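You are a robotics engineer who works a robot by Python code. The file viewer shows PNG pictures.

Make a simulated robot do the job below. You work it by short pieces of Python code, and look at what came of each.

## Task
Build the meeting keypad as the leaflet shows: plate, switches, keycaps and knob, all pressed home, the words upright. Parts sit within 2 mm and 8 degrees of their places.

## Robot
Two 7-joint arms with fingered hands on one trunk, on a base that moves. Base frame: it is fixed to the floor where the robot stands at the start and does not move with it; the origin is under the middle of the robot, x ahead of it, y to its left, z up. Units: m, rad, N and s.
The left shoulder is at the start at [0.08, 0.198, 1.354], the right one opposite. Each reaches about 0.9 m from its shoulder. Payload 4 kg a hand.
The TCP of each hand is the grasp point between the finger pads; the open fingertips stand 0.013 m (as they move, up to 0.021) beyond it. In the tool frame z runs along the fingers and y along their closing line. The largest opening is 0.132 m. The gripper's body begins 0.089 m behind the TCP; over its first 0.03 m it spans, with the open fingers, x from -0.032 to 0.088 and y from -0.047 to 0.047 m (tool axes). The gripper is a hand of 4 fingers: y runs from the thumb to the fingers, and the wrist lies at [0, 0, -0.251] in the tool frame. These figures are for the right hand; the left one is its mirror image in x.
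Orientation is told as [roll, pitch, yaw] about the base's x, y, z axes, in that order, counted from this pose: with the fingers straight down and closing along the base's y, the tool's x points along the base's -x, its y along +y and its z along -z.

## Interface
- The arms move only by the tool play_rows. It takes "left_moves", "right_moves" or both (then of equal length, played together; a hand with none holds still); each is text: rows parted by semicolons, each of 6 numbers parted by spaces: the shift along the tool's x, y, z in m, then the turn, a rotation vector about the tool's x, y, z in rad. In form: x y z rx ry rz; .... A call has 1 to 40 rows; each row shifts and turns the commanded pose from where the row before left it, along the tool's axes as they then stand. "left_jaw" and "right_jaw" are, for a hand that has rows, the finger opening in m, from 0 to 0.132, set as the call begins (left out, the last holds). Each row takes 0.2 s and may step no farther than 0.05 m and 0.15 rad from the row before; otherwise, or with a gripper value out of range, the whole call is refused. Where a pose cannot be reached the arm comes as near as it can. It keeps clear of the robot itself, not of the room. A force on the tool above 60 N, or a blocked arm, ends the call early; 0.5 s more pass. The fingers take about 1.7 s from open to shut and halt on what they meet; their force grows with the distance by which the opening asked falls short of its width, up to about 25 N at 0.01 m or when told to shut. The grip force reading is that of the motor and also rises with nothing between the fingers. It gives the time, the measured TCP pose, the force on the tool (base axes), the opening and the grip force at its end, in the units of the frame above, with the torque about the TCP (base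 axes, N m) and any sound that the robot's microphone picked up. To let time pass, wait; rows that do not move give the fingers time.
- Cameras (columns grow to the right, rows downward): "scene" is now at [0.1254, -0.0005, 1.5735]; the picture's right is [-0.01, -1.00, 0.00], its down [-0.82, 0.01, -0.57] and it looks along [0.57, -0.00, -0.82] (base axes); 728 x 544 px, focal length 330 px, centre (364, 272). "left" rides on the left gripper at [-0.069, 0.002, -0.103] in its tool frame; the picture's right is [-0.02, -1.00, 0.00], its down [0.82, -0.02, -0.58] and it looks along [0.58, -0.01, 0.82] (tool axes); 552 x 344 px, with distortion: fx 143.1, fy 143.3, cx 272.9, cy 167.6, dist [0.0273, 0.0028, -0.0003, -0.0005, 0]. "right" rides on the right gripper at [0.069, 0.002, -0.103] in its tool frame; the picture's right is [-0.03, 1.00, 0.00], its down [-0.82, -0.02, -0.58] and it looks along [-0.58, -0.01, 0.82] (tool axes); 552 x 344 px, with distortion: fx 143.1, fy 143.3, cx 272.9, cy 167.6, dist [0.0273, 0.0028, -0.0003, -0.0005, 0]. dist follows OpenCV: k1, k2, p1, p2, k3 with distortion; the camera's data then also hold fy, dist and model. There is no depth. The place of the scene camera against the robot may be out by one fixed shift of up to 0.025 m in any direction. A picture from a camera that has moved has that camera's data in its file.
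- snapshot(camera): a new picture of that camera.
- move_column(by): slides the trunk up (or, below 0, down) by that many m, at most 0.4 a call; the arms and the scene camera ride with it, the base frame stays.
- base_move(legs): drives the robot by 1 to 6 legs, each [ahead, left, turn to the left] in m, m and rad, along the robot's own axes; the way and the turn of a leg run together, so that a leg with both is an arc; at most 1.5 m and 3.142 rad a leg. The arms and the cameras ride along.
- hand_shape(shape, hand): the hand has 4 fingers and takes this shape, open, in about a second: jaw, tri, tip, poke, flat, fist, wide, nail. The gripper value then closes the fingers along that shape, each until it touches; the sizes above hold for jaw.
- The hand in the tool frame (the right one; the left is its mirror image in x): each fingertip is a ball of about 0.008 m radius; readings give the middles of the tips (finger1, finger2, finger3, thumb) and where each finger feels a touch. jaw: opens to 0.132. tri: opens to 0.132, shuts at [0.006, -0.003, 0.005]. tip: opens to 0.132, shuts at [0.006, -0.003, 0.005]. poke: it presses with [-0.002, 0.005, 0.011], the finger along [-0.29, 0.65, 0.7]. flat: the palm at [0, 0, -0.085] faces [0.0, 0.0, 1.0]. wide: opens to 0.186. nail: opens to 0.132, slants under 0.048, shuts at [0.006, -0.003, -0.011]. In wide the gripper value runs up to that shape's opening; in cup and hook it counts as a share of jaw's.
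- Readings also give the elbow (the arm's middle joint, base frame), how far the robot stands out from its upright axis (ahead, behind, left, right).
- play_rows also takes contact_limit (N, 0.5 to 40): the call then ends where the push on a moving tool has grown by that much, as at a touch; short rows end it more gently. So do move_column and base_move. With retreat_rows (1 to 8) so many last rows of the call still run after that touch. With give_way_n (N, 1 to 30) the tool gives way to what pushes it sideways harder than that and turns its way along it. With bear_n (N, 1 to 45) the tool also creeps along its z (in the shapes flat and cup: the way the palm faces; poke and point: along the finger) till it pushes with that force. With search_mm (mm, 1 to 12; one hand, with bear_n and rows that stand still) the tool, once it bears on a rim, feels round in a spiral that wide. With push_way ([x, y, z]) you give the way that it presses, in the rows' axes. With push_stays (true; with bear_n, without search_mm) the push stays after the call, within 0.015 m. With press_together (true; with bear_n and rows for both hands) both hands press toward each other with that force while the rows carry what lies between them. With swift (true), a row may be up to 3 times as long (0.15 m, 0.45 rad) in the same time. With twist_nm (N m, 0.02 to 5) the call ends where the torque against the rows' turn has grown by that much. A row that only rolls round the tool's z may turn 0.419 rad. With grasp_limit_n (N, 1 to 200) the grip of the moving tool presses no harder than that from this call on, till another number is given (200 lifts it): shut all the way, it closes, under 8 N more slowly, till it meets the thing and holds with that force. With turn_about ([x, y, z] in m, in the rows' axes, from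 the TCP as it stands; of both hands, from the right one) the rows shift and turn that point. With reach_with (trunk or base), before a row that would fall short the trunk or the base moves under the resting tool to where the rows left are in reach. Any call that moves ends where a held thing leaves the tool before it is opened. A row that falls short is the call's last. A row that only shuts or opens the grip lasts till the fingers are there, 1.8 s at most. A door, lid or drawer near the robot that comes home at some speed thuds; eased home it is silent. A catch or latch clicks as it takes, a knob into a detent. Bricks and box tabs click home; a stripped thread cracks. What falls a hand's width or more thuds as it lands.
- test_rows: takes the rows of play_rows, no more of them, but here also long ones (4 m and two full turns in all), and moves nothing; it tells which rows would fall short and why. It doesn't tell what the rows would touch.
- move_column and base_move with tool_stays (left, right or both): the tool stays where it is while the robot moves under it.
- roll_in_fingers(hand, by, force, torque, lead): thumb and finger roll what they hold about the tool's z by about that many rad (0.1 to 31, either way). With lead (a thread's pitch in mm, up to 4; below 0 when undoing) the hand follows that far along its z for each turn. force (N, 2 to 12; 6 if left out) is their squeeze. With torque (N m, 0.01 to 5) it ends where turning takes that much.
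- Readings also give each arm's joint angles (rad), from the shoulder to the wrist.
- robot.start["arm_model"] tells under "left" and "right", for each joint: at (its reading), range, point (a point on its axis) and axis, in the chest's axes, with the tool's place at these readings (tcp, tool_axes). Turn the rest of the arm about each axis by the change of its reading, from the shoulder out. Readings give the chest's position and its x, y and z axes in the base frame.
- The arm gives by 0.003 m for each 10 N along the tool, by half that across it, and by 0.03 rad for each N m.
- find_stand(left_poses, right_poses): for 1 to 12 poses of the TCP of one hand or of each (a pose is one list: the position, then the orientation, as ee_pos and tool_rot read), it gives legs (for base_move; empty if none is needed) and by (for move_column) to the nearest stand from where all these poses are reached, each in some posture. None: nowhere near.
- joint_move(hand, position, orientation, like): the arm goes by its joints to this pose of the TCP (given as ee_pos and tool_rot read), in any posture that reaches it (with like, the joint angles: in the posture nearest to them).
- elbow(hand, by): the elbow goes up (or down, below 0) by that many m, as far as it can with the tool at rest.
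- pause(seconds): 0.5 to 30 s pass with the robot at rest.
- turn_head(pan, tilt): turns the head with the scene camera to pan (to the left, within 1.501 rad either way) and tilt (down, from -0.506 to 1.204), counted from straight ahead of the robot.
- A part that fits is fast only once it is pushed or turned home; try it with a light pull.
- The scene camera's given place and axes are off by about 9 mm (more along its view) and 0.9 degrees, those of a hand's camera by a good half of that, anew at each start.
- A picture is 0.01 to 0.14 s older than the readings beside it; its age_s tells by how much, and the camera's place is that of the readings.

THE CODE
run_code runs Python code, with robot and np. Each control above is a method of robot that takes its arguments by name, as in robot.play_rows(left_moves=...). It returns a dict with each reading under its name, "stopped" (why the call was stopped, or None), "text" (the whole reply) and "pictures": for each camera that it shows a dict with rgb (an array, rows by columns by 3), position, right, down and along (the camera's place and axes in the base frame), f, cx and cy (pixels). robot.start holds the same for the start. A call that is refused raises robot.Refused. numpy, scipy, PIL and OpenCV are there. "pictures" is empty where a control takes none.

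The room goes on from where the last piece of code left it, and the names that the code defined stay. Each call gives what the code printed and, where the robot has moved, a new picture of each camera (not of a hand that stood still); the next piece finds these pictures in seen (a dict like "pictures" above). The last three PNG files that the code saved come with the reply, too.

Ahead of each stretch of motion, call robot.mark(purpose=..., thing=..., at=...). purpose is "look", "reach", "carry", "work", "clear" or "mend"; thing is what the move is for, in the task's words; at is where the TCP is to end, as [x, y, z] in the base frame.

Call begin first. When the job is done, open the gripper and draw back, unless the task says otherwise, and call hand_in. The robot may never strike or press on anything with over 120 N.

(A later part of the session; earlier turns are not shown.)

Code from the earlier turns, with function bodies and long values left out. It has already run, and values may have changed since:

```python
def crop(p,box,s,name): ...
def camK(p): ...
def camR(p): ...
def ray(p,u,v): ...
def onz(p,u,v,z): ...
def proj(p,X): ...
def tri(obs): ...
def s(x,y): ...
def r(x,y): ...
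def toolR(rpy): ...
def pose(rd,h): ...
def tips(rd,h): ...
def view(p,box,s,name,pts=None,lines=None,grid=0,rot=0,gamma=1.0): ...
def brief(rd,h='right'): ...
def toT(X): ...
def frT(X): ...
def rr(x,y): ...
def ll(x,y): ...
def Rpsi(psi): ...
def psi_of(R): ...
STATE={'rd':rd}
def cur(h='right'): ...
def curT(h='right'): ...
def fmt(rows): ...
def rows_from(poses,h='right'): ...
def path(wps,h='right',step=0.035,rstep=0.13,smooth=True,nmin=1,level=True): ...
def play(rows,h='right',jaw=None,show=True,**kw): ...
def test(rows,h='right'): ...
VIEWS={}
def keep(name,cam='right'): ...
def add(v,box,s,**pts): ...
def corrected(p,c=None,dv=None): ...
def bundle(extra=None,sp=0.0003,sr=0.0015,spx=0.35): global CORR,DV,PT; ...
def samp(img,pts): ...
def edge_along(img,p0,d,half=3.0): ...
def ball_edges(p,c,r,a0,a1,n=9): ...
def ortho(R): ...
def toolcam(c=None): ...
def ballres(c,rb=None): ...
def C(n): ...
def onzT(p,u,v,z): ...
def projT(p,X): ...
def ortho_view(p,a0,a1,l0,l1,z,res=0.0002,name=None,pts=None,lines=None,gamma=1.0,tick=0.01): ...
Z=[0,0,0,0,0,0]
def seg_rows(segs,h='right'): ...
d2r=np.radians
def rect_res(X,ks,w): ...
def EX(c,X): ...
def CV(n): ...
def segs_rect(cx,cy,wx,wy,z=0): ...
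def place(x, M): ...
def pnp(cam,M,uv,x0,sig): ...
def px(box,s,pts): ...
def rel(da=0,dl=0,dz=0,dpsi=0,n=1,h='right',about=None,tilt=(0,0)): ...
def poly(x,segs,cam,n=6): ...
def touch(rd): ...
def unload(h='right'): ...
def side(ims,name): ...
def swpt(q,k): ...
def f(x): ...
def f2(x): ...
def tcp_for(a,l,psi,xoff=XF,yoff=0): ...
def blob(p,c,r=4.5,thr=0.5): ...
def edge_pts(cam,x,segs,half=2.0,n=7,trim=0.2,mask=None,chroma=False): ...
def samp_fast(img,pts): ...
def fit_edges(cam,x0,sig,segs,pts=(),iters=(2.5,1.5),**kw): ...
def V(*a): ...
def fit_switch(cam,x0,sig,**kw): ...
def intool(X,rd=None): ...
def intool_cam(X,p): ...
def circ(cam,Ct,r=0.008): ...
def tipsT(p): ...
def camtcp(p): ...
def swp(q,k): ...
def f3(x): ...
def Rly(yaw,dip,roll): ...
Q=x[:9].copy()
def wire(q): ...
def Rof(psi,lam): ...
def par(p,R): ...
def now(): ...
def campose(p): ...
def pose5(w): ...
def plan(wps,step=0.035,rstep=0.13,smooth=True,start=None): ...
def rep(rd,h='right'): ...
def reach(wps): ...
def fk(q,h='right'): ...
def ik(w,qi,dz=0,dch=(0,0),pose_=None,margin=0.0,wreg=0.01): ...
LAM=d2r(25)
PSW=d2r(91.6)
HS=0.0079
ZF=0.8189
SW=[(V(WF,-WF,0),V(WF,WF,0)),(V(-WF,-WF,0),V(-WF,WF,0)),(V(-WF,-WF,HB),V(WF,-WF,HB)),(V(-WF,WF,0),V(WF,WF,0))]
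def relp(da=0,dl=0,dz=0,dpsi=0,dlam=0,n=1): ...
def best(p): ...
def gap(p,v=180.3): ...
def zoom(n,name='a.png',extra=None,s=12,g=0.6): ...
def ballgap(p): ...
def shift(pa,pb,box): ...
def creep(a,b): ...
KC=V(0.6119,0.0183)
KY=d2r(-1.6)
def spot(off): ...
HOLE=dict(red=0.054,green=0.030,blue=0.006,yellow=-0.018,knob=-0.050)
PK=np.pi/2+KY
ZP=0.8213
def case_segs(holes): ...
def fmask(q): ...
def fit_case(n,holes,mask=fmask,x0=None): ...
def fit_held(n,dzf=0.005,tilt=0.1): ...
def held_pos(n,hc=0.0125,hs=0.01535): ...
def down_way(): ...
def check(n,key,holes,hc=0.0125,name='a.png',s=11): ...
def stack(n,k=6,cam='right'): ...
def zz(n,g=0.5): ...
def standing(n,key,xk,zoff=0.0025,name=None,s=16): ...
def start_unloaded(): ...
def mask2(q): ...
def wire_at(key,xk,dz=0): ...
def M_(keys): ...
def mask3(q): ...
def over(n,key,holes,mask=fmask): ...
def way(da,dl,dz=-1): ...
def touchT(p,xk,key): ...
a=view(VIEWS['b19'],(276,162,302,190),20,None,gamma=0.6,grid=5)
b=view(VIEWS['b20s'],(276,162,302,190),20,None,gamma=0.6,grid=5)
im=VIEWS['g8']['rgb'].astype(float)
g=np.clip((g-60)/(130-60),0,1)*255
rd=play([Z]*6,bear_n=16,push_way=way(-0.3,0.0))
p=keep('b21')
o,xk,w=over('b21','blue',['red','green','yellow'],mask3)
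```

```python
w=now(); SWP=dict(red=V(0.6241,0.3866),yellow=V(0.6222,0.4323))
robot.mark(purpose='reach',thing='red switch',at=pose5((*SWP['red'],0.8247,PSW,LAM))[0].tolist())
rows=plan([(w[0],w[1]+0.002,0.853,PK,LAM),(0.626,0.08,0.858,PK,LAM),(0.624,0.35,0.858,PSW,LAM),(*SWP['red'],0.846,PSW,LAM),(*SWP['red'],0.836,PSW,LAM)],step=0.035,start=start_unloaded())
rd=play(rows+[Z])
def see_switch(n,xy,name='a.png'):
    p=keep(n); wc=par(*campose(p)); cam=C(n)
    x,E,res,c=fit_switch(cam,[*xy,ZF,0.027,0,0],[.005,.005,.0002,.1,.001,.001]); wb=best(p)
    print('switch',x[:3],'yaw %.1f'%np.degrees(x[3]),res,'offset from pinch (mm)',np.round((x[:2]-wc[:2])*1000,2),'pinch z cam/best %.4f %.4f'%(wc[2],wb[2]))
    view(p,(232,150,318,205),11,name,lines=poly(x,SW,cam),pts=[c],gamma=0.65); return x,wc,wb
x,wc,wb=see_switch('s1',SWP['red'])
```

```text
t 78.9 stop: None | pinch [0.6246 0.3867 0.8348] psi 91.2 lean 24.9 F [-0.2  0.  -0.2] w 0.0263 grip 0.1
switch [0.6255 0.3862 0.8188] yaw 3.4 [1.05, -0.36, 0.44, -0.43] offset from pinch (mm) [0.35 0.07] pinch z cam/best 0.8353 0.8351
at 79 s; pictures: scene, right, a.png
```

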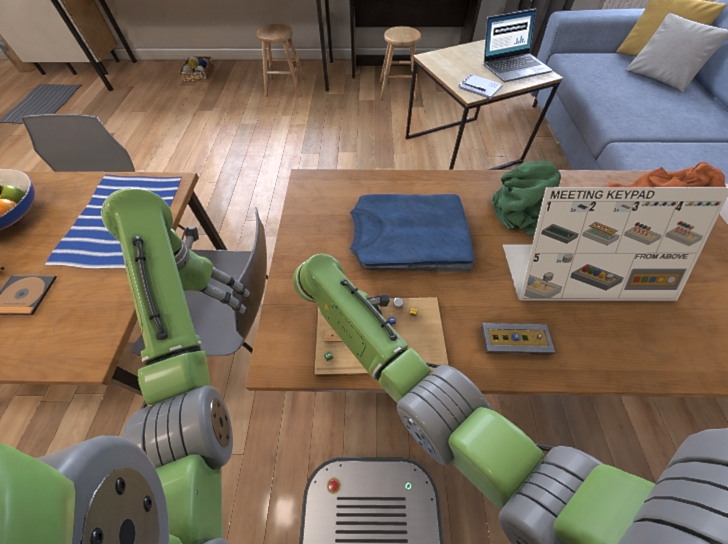

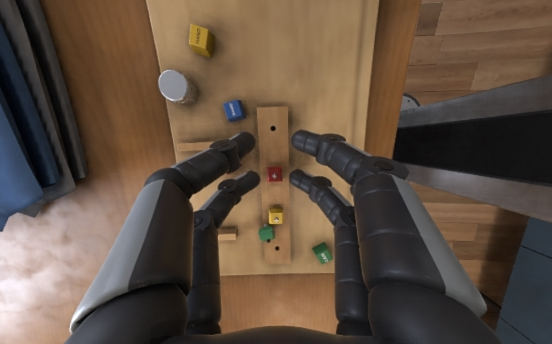

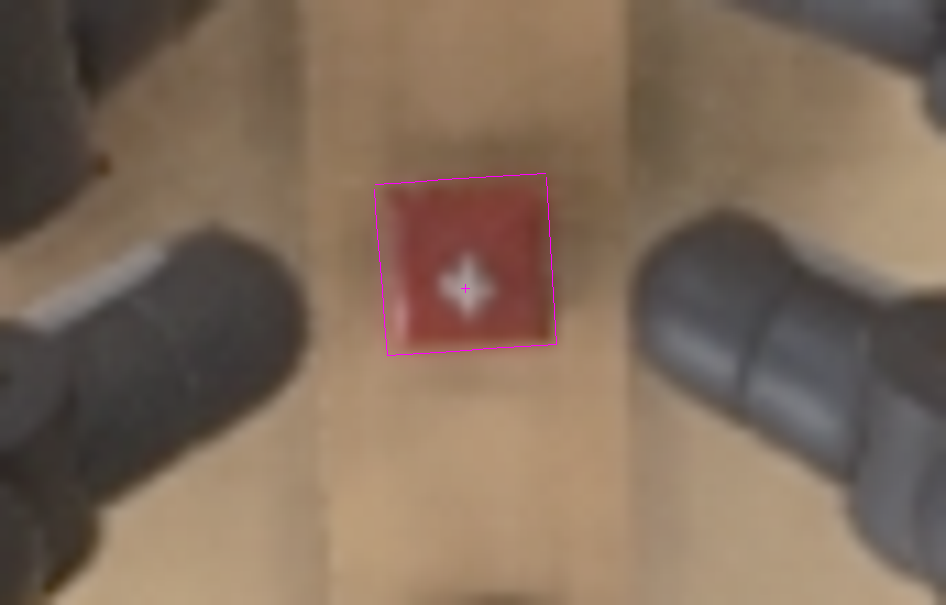

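```python
rd=play(relp(x[0]-wc[0],x[1]-wc[1]-0.0004,0.8252-wb[2],d2r(0.4),n=2)+[Z])
x,wc,wb=see_switch('s2',SWP['red'],'b.png')
if 0.8243<wb[2]<0.8262 and np.abs(x[:2]-wc[:2]).max()<0.0013:
    rd=play([Z]*2,jaw=0.0,grasp_limit_n=1.5)
    keep('s3'); print(rd['right_fingertips'],best(VIEWS['s3']))
    side([zoom('s2',None,s=9),zoom('s3',None,s=9)],'a.png')
```

```text
t 79.9 stop: None | pinch [0.6244 0.386  0.8257] psi 91.7 lean 25.0 F [-0.1 -0.4  0.1] w 0.0263 grip 0.0
switch [0.6245 0.3858 0.8188] yaw 4.4 [0.73, -0.32, 0.75, -0.4] offset from pinch (mm) [-0.36  0.45] pinch z cam/best 0.8251 0.8254
t 81.7 stop: None | pinch [0.6244 0.386  0.8257] psi 91.7 lean 25.0 F [ 0.8 -0.4  0.8] w 0.0004 grip 1.7
    right_touch: [-, [-0.0205, 0.0069, 0.008], [-0.0195, -0.0071, 0.0085], -]
[[0.0183, 0.0079, 0.0059], [-0.0175, 0.013, 0.0056], [-0.0182, -0.0131, 0.0048], [0.0183, -0.0052, 0.0053]] [0.6247 0.3857 0.8254 1.601  0.4356]
at 82 s; pictures: scene, right, b.png, a.png
```

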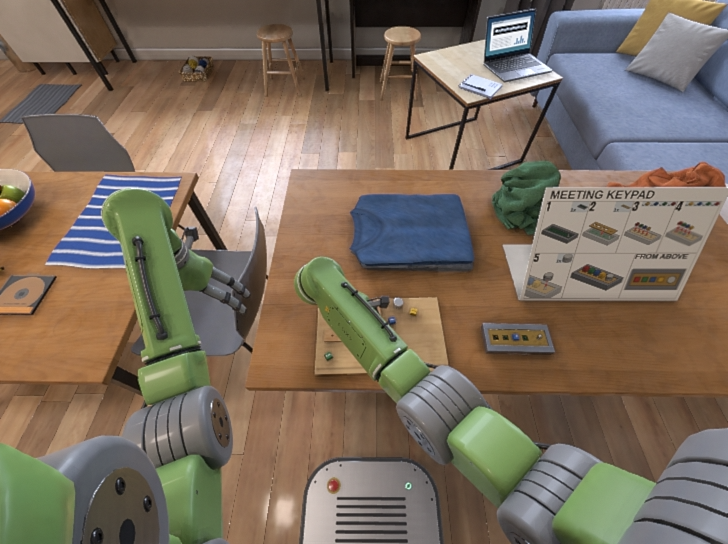

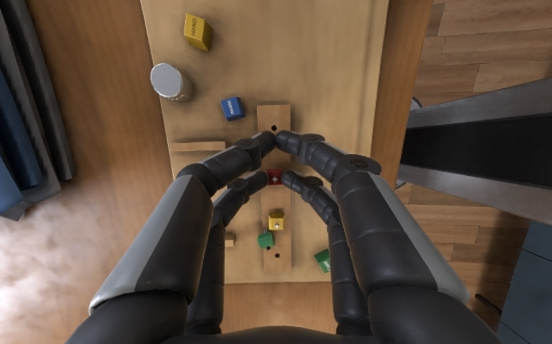

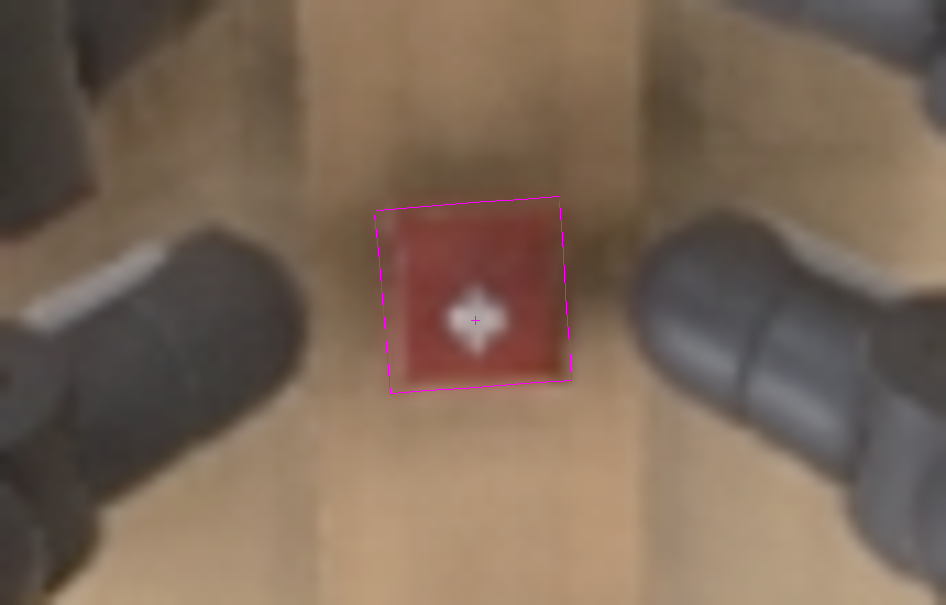

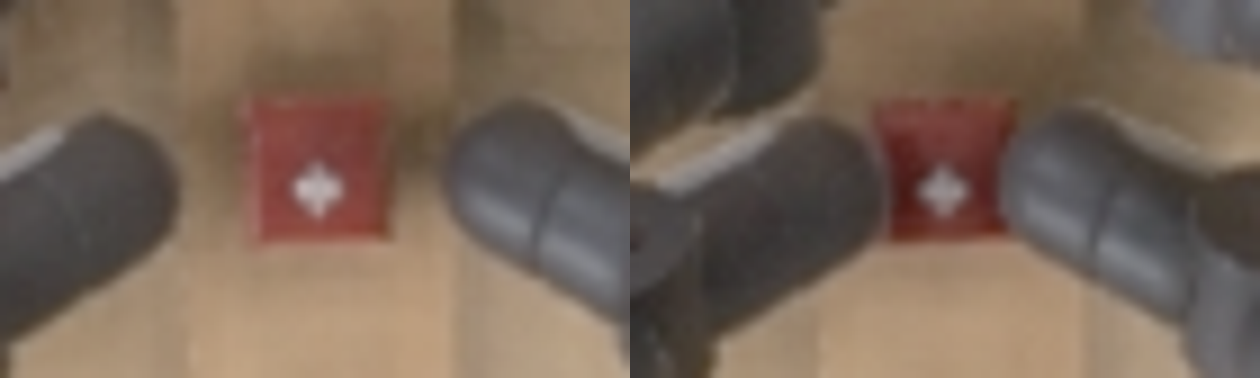

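```python
def held(rd): T_=rd.get('right_touch'); return bool(T_) and T_[1] is not None and T_[2] is not None
def carry_to(key,z,tag,lift=0.853,dl=0.0,da=0.0,psi=PK,lam=LAM):
    w=now(); h=spot(HOLE[key])+[da,dl]
    rows=plan([(w[0],w[1]-0.002,lift-0.011,w[3],w[4]),(w[0]-0.002,w[1]-0.04,lift,w[3],w[4]),(h[0],h[1]+0.035,lift,psi,lam),(h[0],h[1],z+0.003,psi,lam),(h[0],h[1],z,psi,lam)],step=0.026)
    rd=play(rows+[Z]); keep(tag); return rd
robot.mark(purpose='carry',thing='red switch',at=pose5((*spot(HOLE['red']),0.836,PK,LAM))[0].tolist())
rd=play(relp(dz=0.004,n=2)); keep('s4'); creep('s3','s4')
sh=shift(VIEWS['s3'],VIEWS['s4'],(269,172,280,183))
if held(rd) and abs(sh).max()<0.7:
    rd=carry_to('red',0.8415,'s5',lift=0.856); creep('s4','s5')
    o,xk,w=over('s5','red',['green','yellow']); X,w,c=held_pos('s5',0.0134); print('stem',c,'switch over hole',np.round((X-place(xk,V(0,HOLE['red'],0))[0])*1000,2))
    view(VIEWS['s5'],(225,20,325,220),5,'a.png',pts=[e[1] for e in STATE['E']]+[c],gamma=0.7)
```

```text
t 82.4 stop: None | pinch [0.6247 0.3867 0.8291] psi 91.6 lean 24.8 F [0.3 0.4 0.1] w 0.0 grip 2.0
    right_touch: [-, [-0.02, 0.0074, 0.008], [-0.0201, -0.0068, 0.0083], -]
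left finger [ 0.07 -0.11] right finger [-0.09 -0.08] switch [-0.02 -0.02]
t 86.3 stop: None | pinch [0.6125 0.0731 0.8444] psi 88.4 lean 25.0 F [0.4 0.8 0.6] w 0.0 grip 1.4
    right_touch: [-, [-0.0198, 0.0067, 0.0079], [-0.0189, -0.0078, 0.0078], -]
left finger [-0.28 -0.15] right finger [0.05 0.39] switch [0.01 0.49]
s5 pinch over hole (mm) [ 0.44 -0.47 23.29] yaw hand-case -0.3 case [0.6118 0.0173 0.8214] -1.50
stem [274.3052 179.5703] switch over hole [0.47 0.58 9.89]
at 86 s; pictures: scene, right, a.png
```

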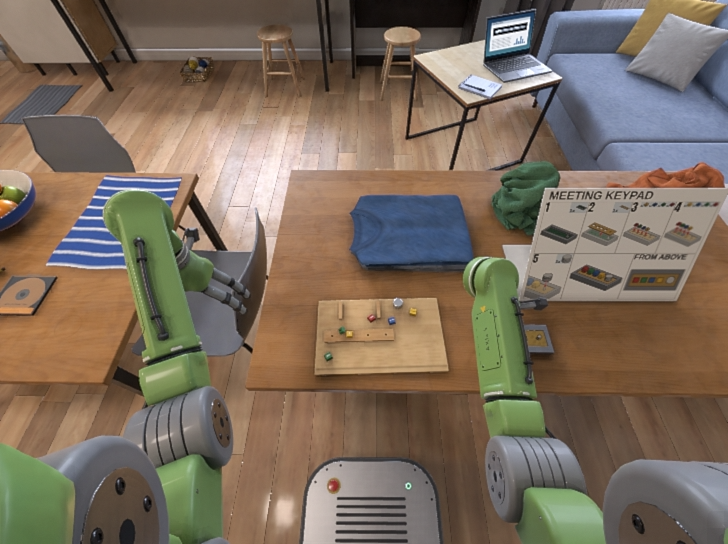

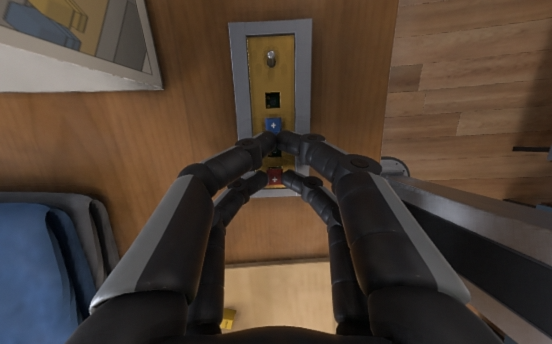

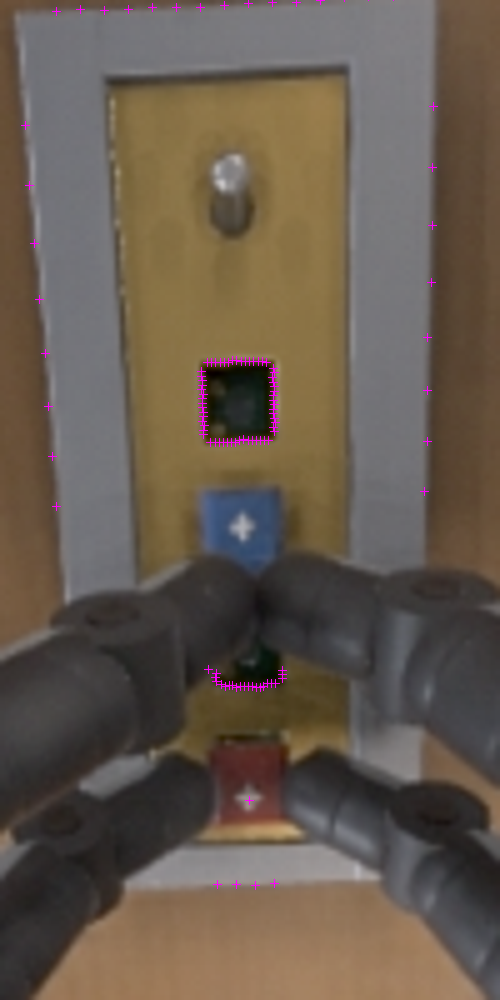

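```python
cam=C('s5'); t=place(xk,V(0,HOLE['blue'],0.01035))[0]; cb=blob(cam,projT(cam,t)[0]); print('blue stem off',np.round((onzT(cam,*cb,t[2])-t)*1000,2))
def prof(n,u0=271,u1=278,v0=165,v1=188):
    im=VIEWS[n]['rgb'].astype(float); t=np.arange(v0,v1,1.0)
    return np.round(im[v0:v1,u0:u1].mean(1)).astype(int)
for n_ in ['s2','s4','s5']:
    print(n_,'stem',np.round(blob(VIEWS[n_],(274.5,179)),2),np.round(blob(VIEWS[n_],(274.5,179),thr=0.7),2))
stack('s5')
side([zz('s2',0.6),zz('s4',0.6),zz('s5s',0.5)],'a.png')
```

```text
blue stem off [ 0.09  0.28 -0.  ]
s2 stem [274.68 178.64] [274.55 178.58]
s4 stem [274.35 178.76] [274.4  178.87]
s5 stem [274.31 179.57] [274.22 179.51]
differences [np.float64(1.64), np.float64(7.84), np.float64(1.19), np.float64(5.22), np.float64(4.54)]
at 86 s; pictures: a.png
```

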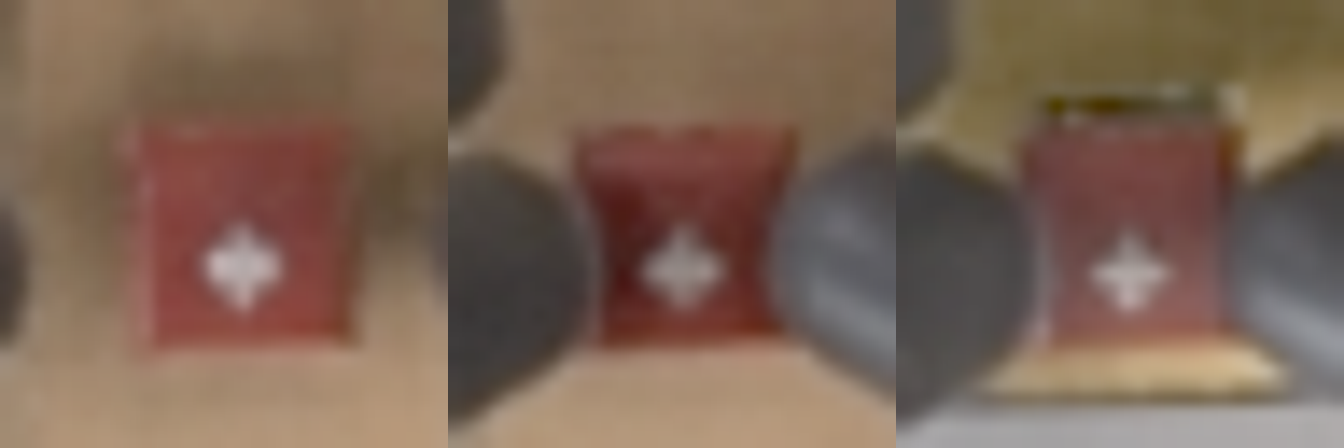

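```python
def aim(n,key,holes,hc):
    o,xk,w=over(n,key,holes); X,w,c=held_pos(n,hc); d=X-place(xk,V(0,HOLE[key],0))[0]; print('   stem',np.round(c,2),'switch foot over hole (mm)',np.round(d*1000,2)); return d,xk
rd=play(relp(-0.00047,-0.0008,-0.006,d2r(0.3),n=2)+[Z]*2); keep('s6'); d,xk=aim('s6','red',['green','yellow'],0.0134)
side([zz('s5s',0.5),zz('s6',0.5)],'a.png')
```

```text
t 87.2 stop: None | pinch [0.6132 0.0726 0.8384] psi 88.4 lean 25.0 F [-0.2 -0.2  0.7] w 0.0 grip 1.5
    right_touch: [-, [-0.0202, 0.0076, 0.0085], [-0.0203, -0.007, 0.0089], -]
s6 pinch over hole (mm) [ 0.31 -0.41 17.7 ] yaw hand-case -0.3 case [0.6124 0.0181 0.8216] -1.36
   stem [274.31 179.41] switch foot over hole (mm) [0.33 0.5  4.3 ]
at 87 s; pictures: scene, right, a.png
```

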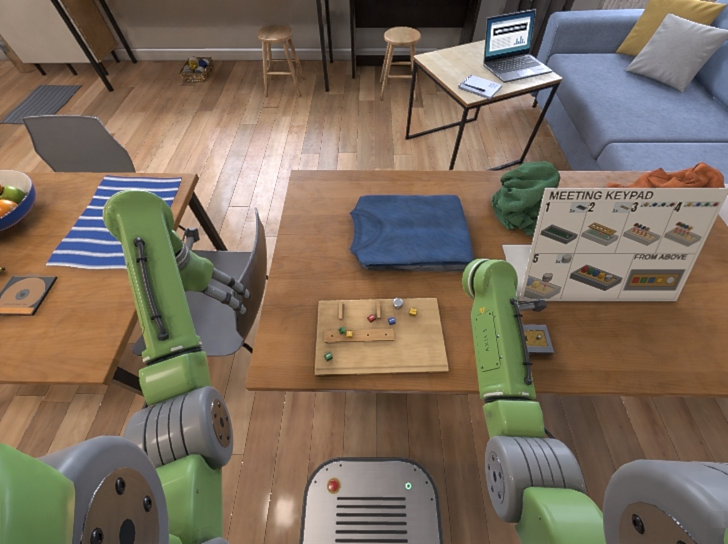

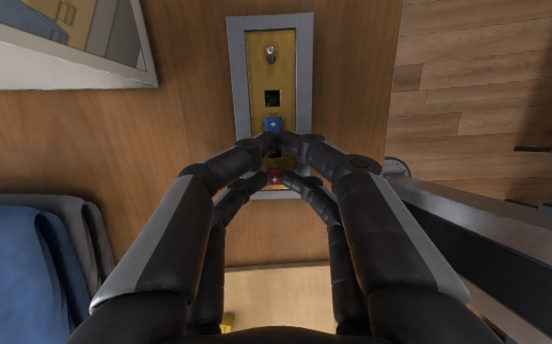

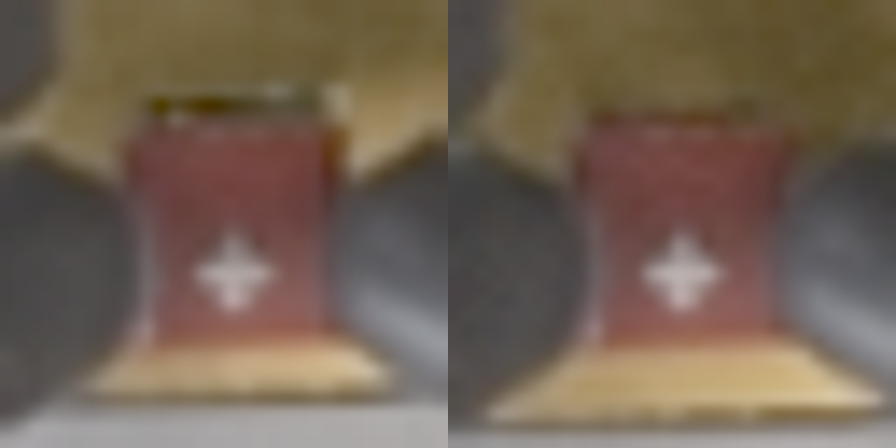

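```python
stack('s6')
def overlay(n,key,xk,d,pic=None,s=16,box=(256,148,294,202)):
    cam=C(n); L=poly(xk,segs_rect(0,HOLE[key],0.0141,0.0141,0)+segs_rect(0,HOLE[key]-0.024,0.0141,0.0141,0)+segs_rect(0,HOLE[key]+0.024,0.0141,0.0141,0)*(key!='red')+[(V(-.021,.070,0),V(.021,.070,0))]+segs_rect(0,0,0.0722,0.160,0.001),cam)
    t=place(xk,V(0,HOLE[key],0))[0]+d; xs=np.r_[t,xk[3],0,0]
    L2=[projT(cam,place(xs,w_)) for w_ in (wire(Q)[2],wire(Q)[4])]
    P_=VIEWS[pic or n]
    return [view(P_,box,s,None,gamma=0.5),view(P_,box,s,None,lines=L,gamma=0.5),view(P_,box,s,None,lines=L2,gamma=0.5)]
side(overlay('s6','red',xk,d,'s6s',s=13),'a.png')
```

```text
differences [np.float64(3.68), np.float64(0.92), np.float64(5.6), np.float64(3.18), np.float64(3.5)]
at 87 s; pictures: a.png
```

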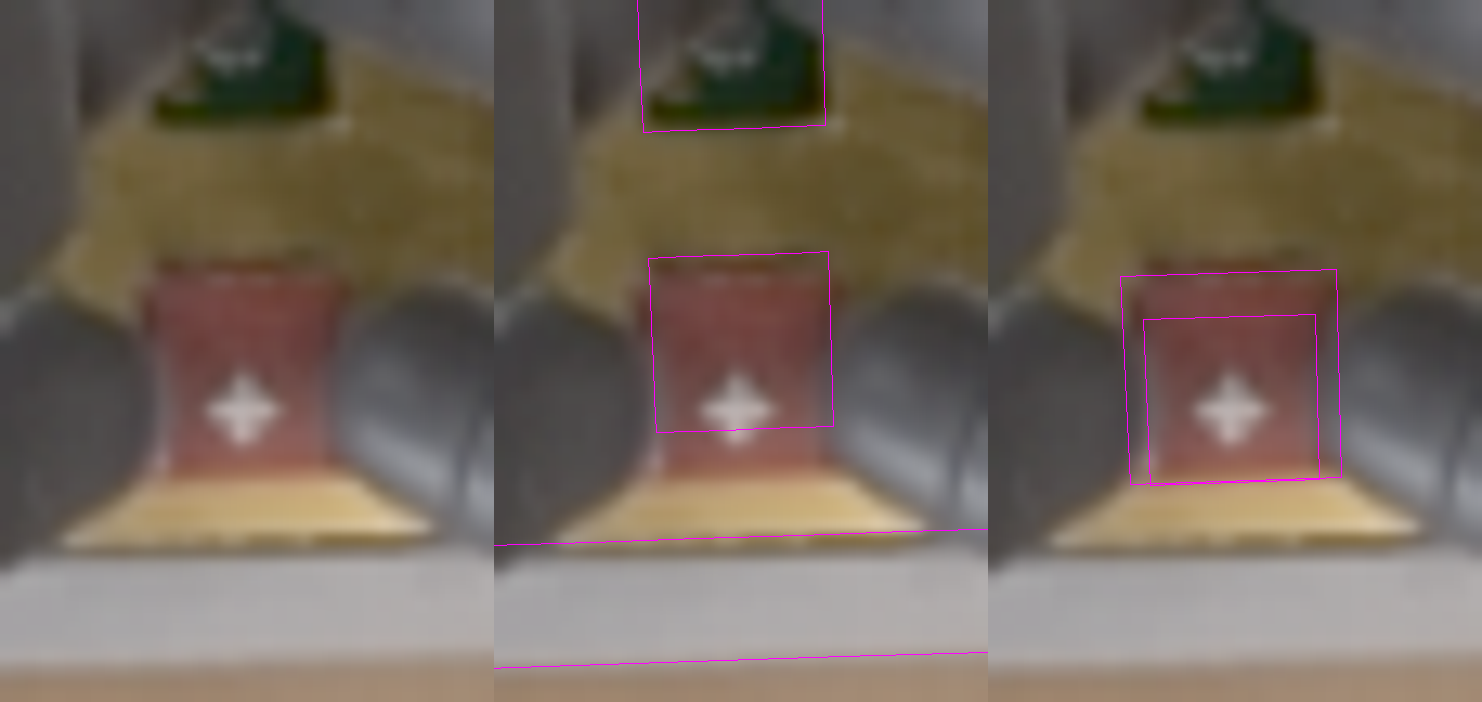

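```python
rd=play(relp(-0.00033,-0.0005,-0.002,0,d2r(-5),n=2)+[Z]*2); keep('s7'); d,xk=aim('s7','red',['green','yellow'],0.0134)
stack('s7',4)
side(overlay('s7','red',xk,d,'s7s',s=13),'a.png')
```

```text
t 88.9 stop: None | pinch [0.6131 0.0704 0.8358] psi 88.7 lean 20.1 F [ 0.1 -0.1  1. ] w 0.0 grip 1.3
    right_touch: [-, [-0.0199, 0.0066, 0.0078], [-0.0199, -0.0087, 0.0081], -]
s7 pinch over hole (mm) [-1.19 -1.3  15.22] yaw hand-case 0.5 case [0.6114 0.0166 0.8207] -1.82
   stem [274.35 179.31] switch foot over hole (mm) [-1.23 -0.64  1.82]
differences [np.float64(6.32), np.float64(0.8), np.float64(4.36)]
at 89 s; pictures: scene, right, a.png
```

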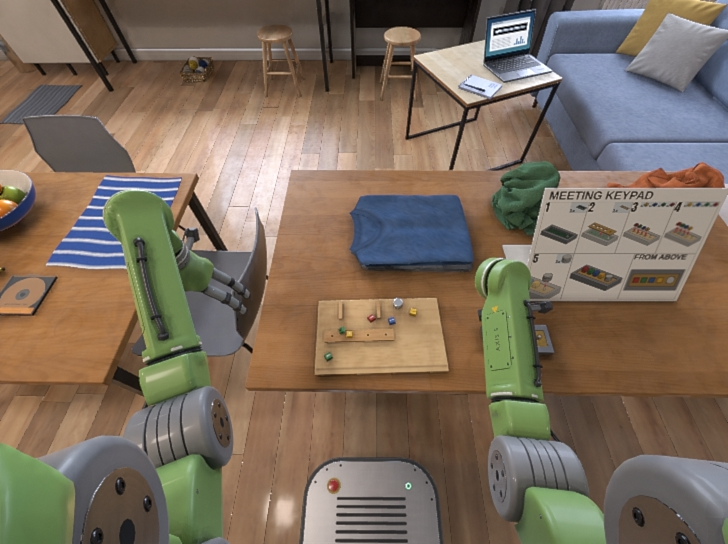

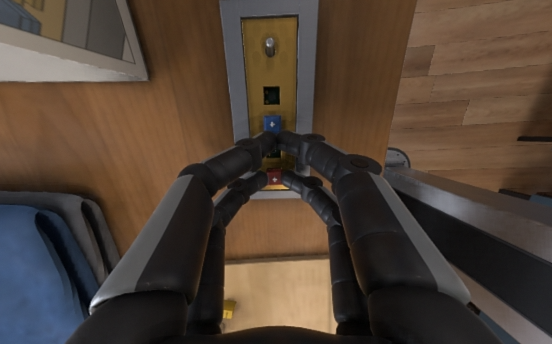

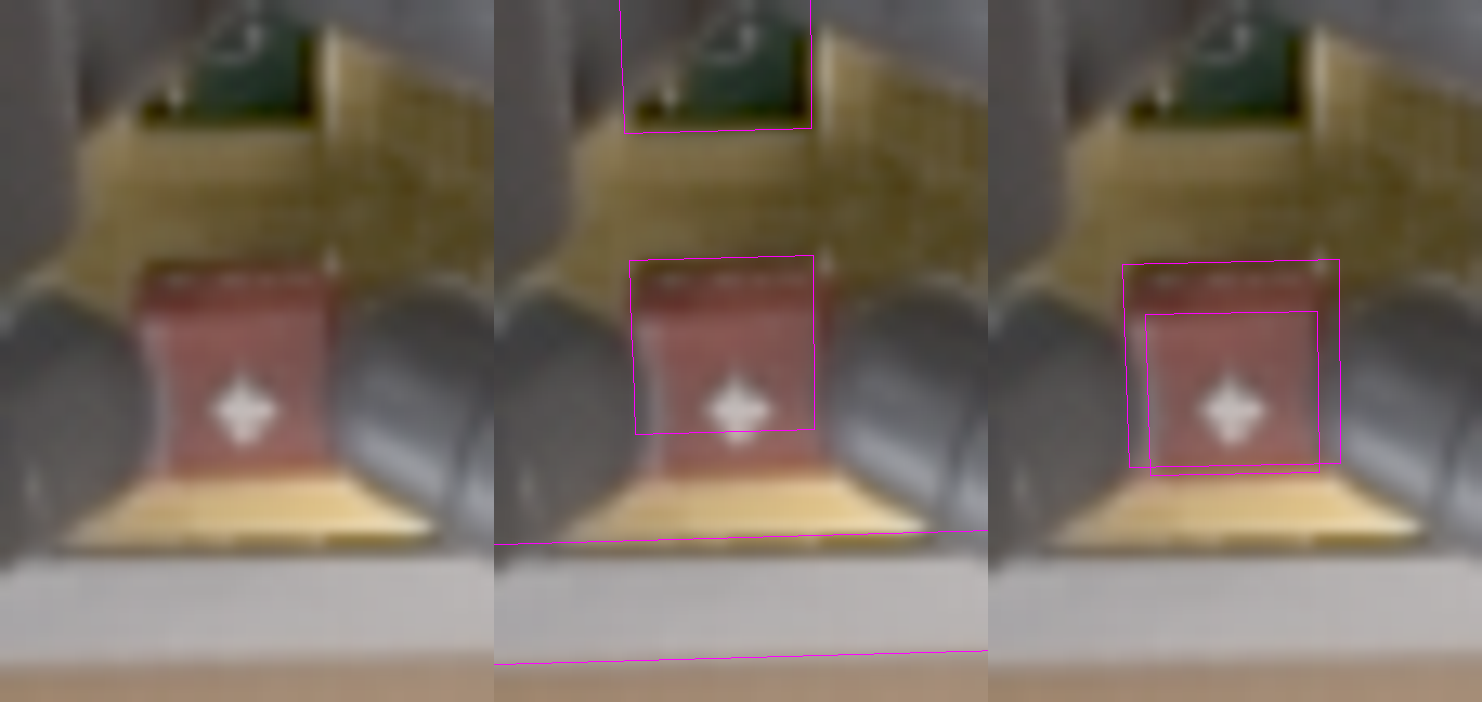

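```python
rd=play(relp(0.0011,0.0005,-0.0003)+[Z]*2); keep('s8'); d,xk=aim('s8','red',['green','yellow'],0.0134)
side(overlay('s8','red',xk,d,s=13),'a.png')
```

```text
t 89.6 stop: None | pinch [0.6132 0.0716 0.8363] psi 88.6 lean 20.1 F [-0.4 -0.   1.3] w 0.0 grip 1.6
    right_touch: [-, [-0.0201, 0.007, 0.0079], [-0.0194, -0.0073, 0.0079], -]
s8 pinch over hole (mm) [-0.28 -1.69 14.95] yaw hand-case 0.4 case [0.6119 0.0176 0.8208] -1.66
   stem [274.27 179.19] switch foot over hole (mm) [-0.25 -1.14  1.55]
at 90 s; pictures: scene, a.png
```

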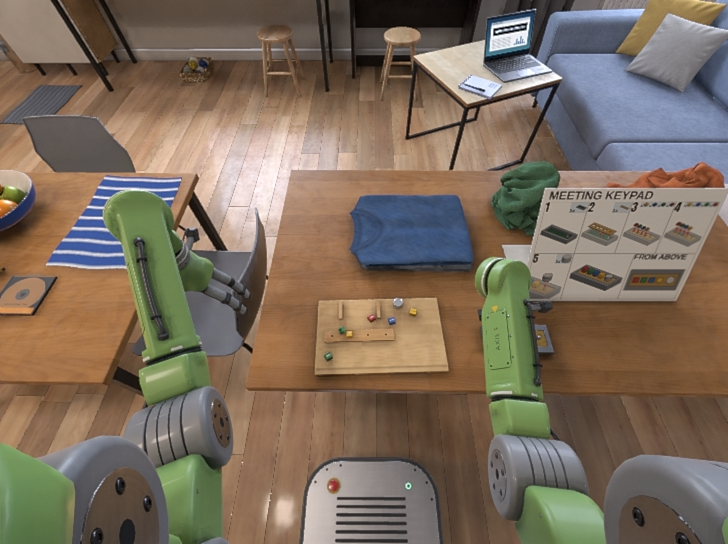

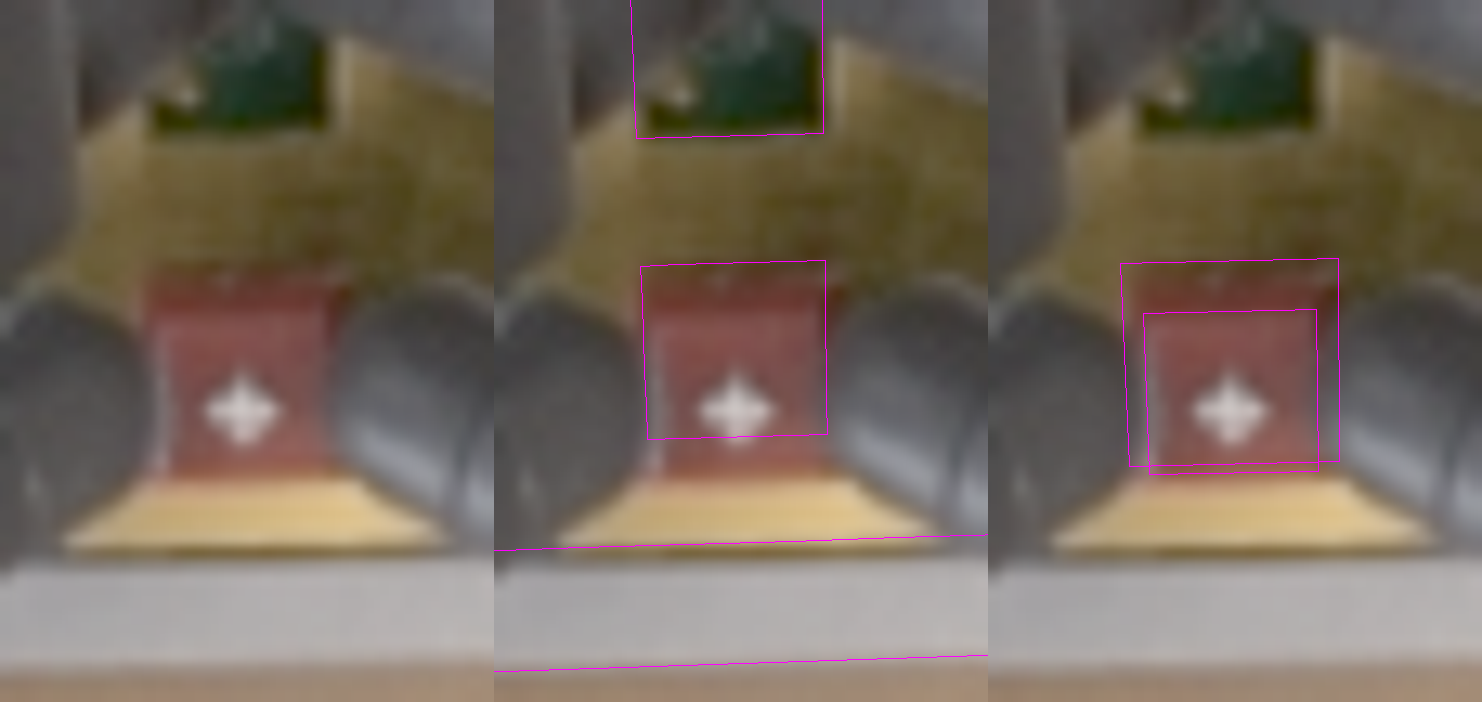

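```python
rd=play(relp(0.0001,0.001,-0.0005)+[Z]*3); print(rd.get('right_mean force')); keep('s9'); d,xk=aim('s9','red',['green','yellow'],0.0134)
side(overlay('s9','red',xk,d,s=13),'a.png')
```

```text
t 90.5 stop: None | pinch [0.6138 0.0727 0.8352] psi 88.9 lean 20.2 F [-1.7 -0.5  1.7] w 0.0 grip 1.5
    right_touch: [-, [-0.0201, 0.0085, 0.009], [-0.0203, -0.007, 0.0076], -]
[-0.51, 0.03, 2.02]
s9 pinch over hole (mm) [ 1.55 -0.41 13.52] yaw hand-case -0.4 case [0.6115 0.018  0.8199] -0.79
   stem [274.45 179.62] switch foot over hole (mm) [1.44 0.55 0.12]
at 91 s; pictures: scene, a.png
```

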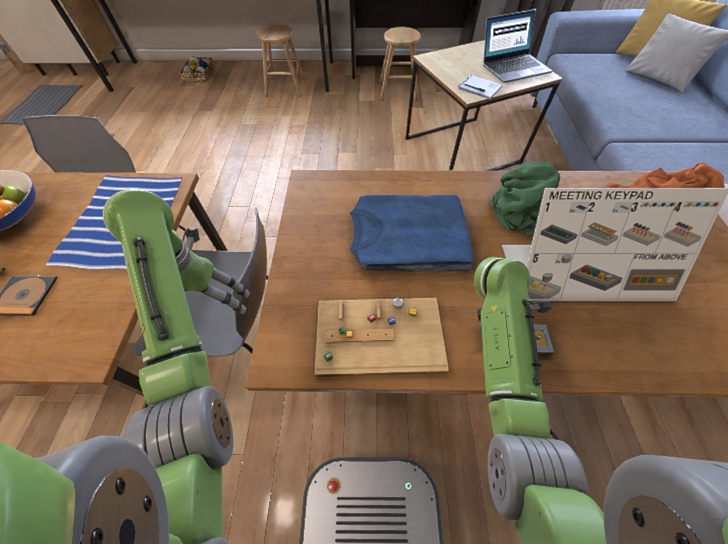

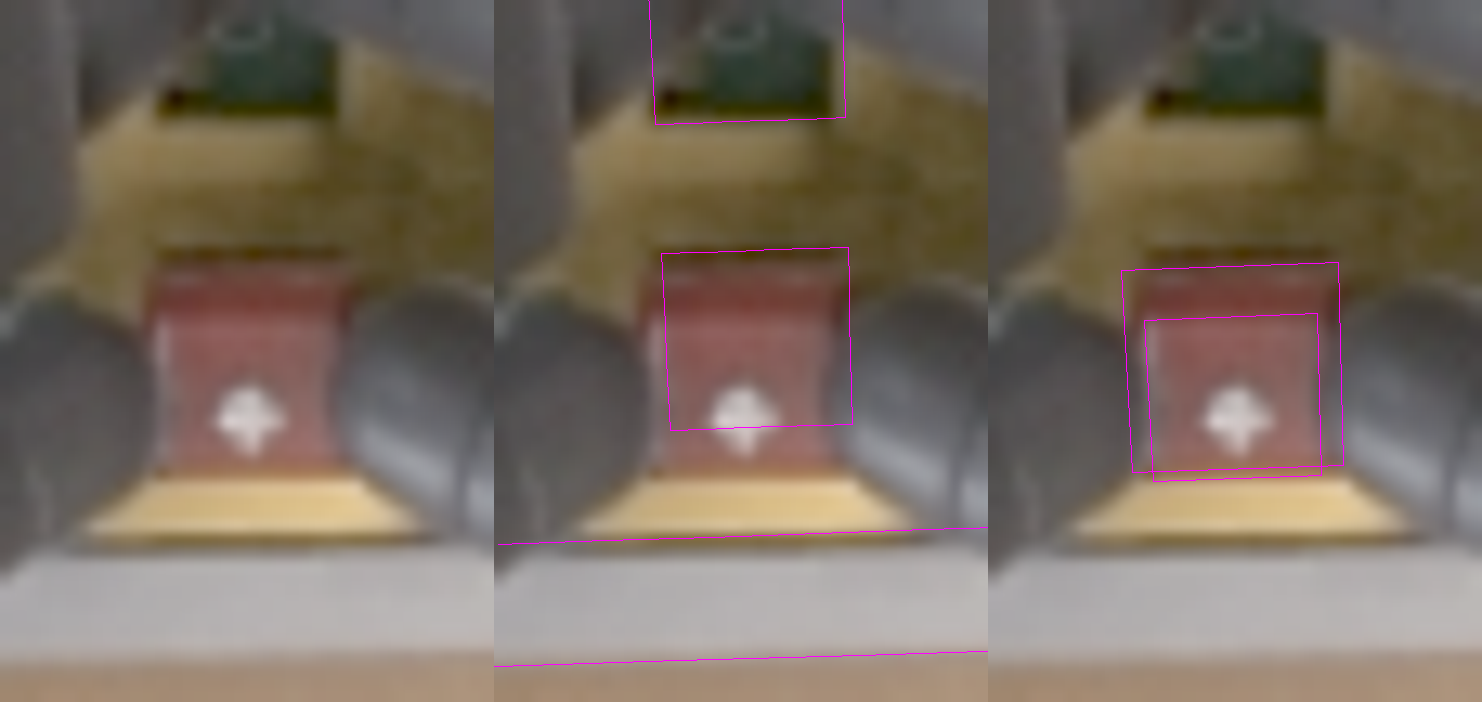

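```python
rd=play([Z]*2,jaw=0.026); keep('s10')
def over(n,key,holes,mask=fmask):
    cam=C(n); x=np.r_[KC,ZP,KY,0,0]; segs=case_segs(holes)+segs_rect(0,0,0.0432,0.1412,0.001)[:0]
    m=lambda q: 2<q[1]<341 and mask(q)
    for it in range(2):
        x0=x.copy(); x0[2]=ZP; x0[4:]=0
        x,E,res=fit_edges(cam,x0,[.004,.004,.003,.02,.005,.005],segs,iters=(3.5,2) if it==0 else (1.8,1.3),mask=m,n=25,trim=0.06)
    w=par(*campose(VIEWS[n])); o=w[:3]-place(x,V(0,HOLE[key],0))[0]; STATE['E']=E
    print(n,'pinch over hole (mm)',np.round(o*1000,2),'yaw hand-case %.1f'%np.degrees(w[3]-np.pi/2-x[3]),'case',x[:3],'%.2f'%np.degrees(x[3])); return o,x,w
for n_ in ['s6','s7','s8','s9']: over(n_,'red',['green','yellow'])
o,xk,w=over('s10','red',['green','yellow'],mask3); stack('s10',4)
def standing(n,key,xk,zoffs=(0.0025,0.005,0.0075),s=13,pic=None):
    cam=C(n); t=place(xk,V(0,HOLE[key],0))[0]; uv=projT(cam,t+[0,0,0.006])[0].astype(int); box=(uv[0]-17,uv[1]-19,uv[0]+17,uv[1]+19); P_=VIEWS[pic or n]
    c=blob(cam,projT(cam,t+[0,0,0.013])[0]); ims=[view(P_,box,s,None,gamma=0.55)]
    for zo in zoffs:
        print('flange top %.1f over plate: stem off (mm)'%(zo*1000),np.round((onzT(cam,*c,t[2]+zo+HS)-t)[:2]*1000,2))
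    for zo in (zoffs[0],zoffs[-1]):
        xs=np.r_[t+[0,0,zo-Q[5]],xk[3],0,0]; ims.append(view(P_,box,s,None,gamma=0.55,lines=[projT(cam,place(xs,w_)) for w_ in (wire(Q)[3],wire(Q)[4])],pts=projT(cam,place(xs,V(0,0,Q[7])))))
    return ims
side(standing('s10','red',xk,pic='s10s'),'a.png')
```

```text
t 91.7 stop: None | pinch [0.6137 0.0711 0.8356] psi 88.7 lean 20.1 F [ 0.5 -0.5 -0.1] w 0.0264 grip 0.1
s6 pinch over hole (mm) [ 0.34 -0.38 17.83] yaw hand-case -0.3 case [0.6124 0.0181 0.8215] -1.34
s7 pinch over hole (mm) [-0.73 -1.36 15.41] yaw hand-case 0.1 case [0.6113 0.0166 0.821 ] -1.39
s8 pinch over hole (mm) [ 0.11 -1.73 14.81] yaw hand-case 0.0 case [0.6118 0.0176 0.8211] -1.29
s9 pinch over hole (mm) [ 1.11 -0.55 13.83] yaw hand-case -0.1 case [0.6116 0.0182 0.8206] -1.13
s10 pinch over hole (mm) [ 0.76 -0.51 13.43] yaw hand-case 0.2 case [0.6118 0.0181 0.8205] -1.46
differences [np.float64(5.82), np.float64(1.09), np.float64(2.33)]
flange top 2.5 over plate: stem off (mm) [0.48 2.82]
flange top 5.0 over plate: stem off (mm) [0.45 1.89]
flange top 7.5 over plate: stem off (mm) [0.41 0.97]
at 92 s; pictures: scene, right, a.png
```

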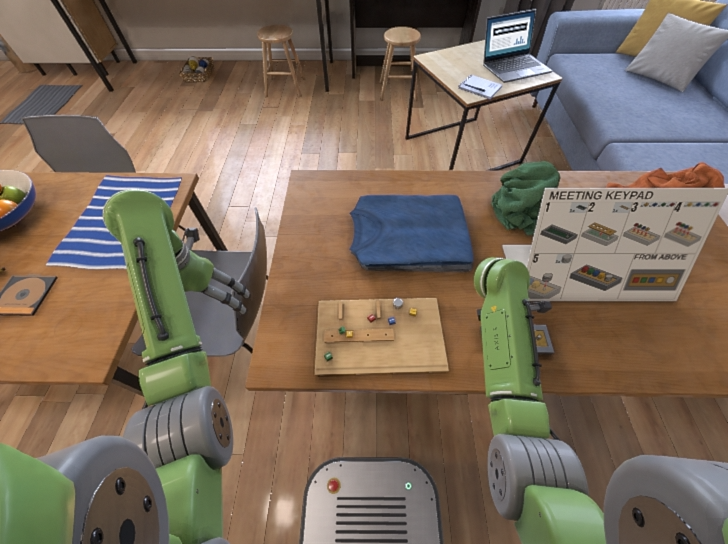

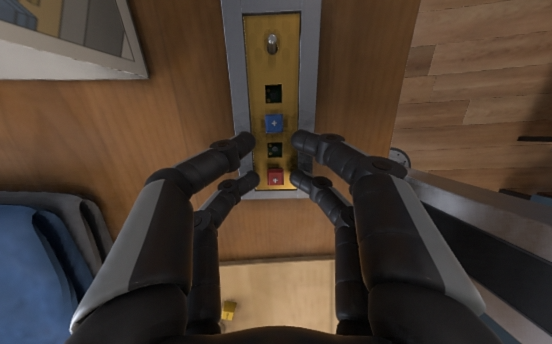

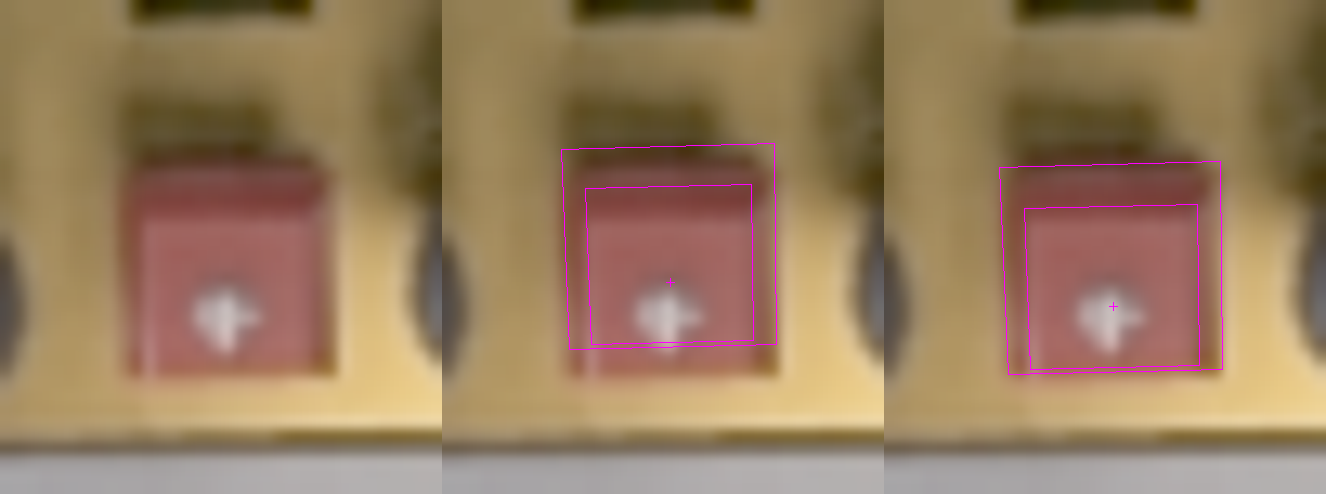

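```python
def nail_over(key,o,height,tag,holes,aoff=-0.0202,loff=-0.0012):
    """o: the pinch's present place over the hole; goes up and across so that finger3's nail is over the middle"""
    w=now(); tgt=w[:3]+V(aoff,loff,height)-o; tgt[1]+= -aoff*KY*-1
    mid=V(w[0]-0.003,w[1],tgt[2]-0.001)
    rows=plan([(*mid,w[3],w[4]),(*tgt,w[3],w[4])],step=0.011)
    rd=play(rows+[Z]); keep(tag); return over(tag,key,holes,mask3)
robot.mark(purpose='work',thing='red switch',at=pose5((*(spot(HOLE['red'])+[-0.02,-0.001]),0.843,PK,d2r(20)))[0].tolist())
o,xk,w=nail_over('red',o,0.0325,'s11',['green','yellow'])
view(VIEWS['s11'],(205,20,305,220),5,'a.png',pts=[e[1] for e in STATE['E']],gamma=0.7)
def nailpt(n,xk,key,y=-0.0203):
    o_,R=campose(VIEWS[n]); return np.round((toT(o_+R@V(-0.0237,y,0.015))-place(xk,V(0,HOLE[key],0))[0])*1000,2)
print('nail corner over hole',nailpt('s11',xk,'red'))
```

```text
t 93.2 stop: None | pinch [0.5916 0.0721 0.8546] psi 88.7 lean 20.1 F [ 0.2 -0.1  0.7] w 0.0265 grip 0.0
s11 pinch over hole (mm) [-21.22  -0.56  32.87] yaw hand-case 0.3 case [0.6118 0.0185 0.8217] -1.60
nail corner over hole [-0.86  0.89 21.55]
at 93 s; pictures: scene, right, a.png
```

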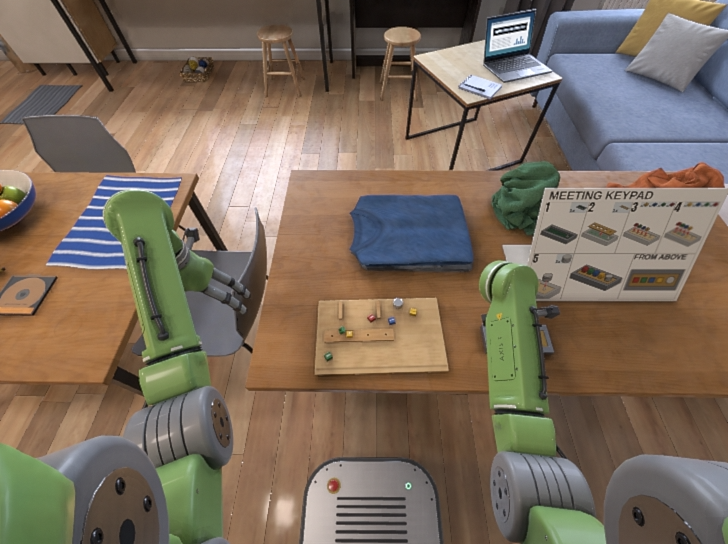

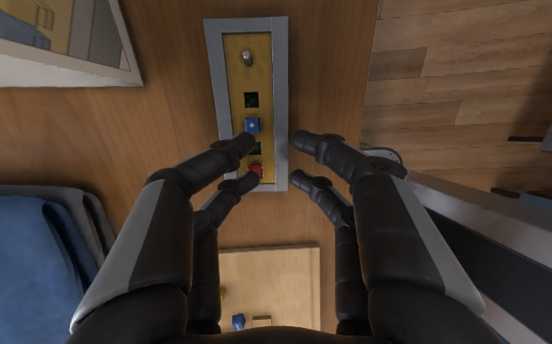

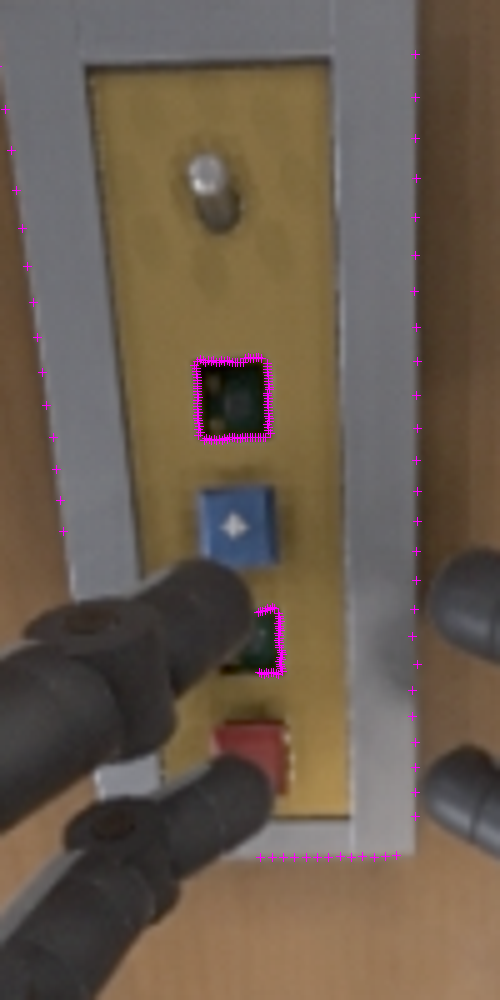

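```python
rd=play(relp(0.0008,-0.0004,-0.001)+[Z]*8,bear_n=16,push_way=way(0,0))
p=keep('s12'); o,xk,w=over('s12','red',['green','yellow'],mask3); print(rd['right_fingertips'],touchT(p,xk,'red'),nailpt('s12',xk,'red')); cam=C('s12')
side([view(VIEWS['s11'],(225,150,285,200),10,None,gamma=0.7),view(p,(225,150,285,200),10,None,gamma=0.7,lines=wire_at('red',xk))],'a.png')
```

```text
t 95.5 stop: None | pinch [0.5947 0.0727 0.8418] psi 88.9 lean 19.9 F [-3.7 -1.  14.7] w 0.0256 grip 0.1
    right_touch: [-, -, [-0.0227, -0.0197, 0.0136], -]
    heard: snap
s12 pinch over hole (mm) [-19.92   0.12  21.37] yaw hand-case 0.4 case [0.6103 0.0186 0.82  ] -1.57
[[0.0185, 0.0208, 0.0052], [-0.0184, 0.0203, 0.0053], [-0.0177, -0.0208, 0.0057], [0.0179, -0.021, 0.0053]] [[-0.1, 1.2, 11.9]] [ 0.55  1.67 10.26]
at 96 s; pictures: scene, right, a.png
```

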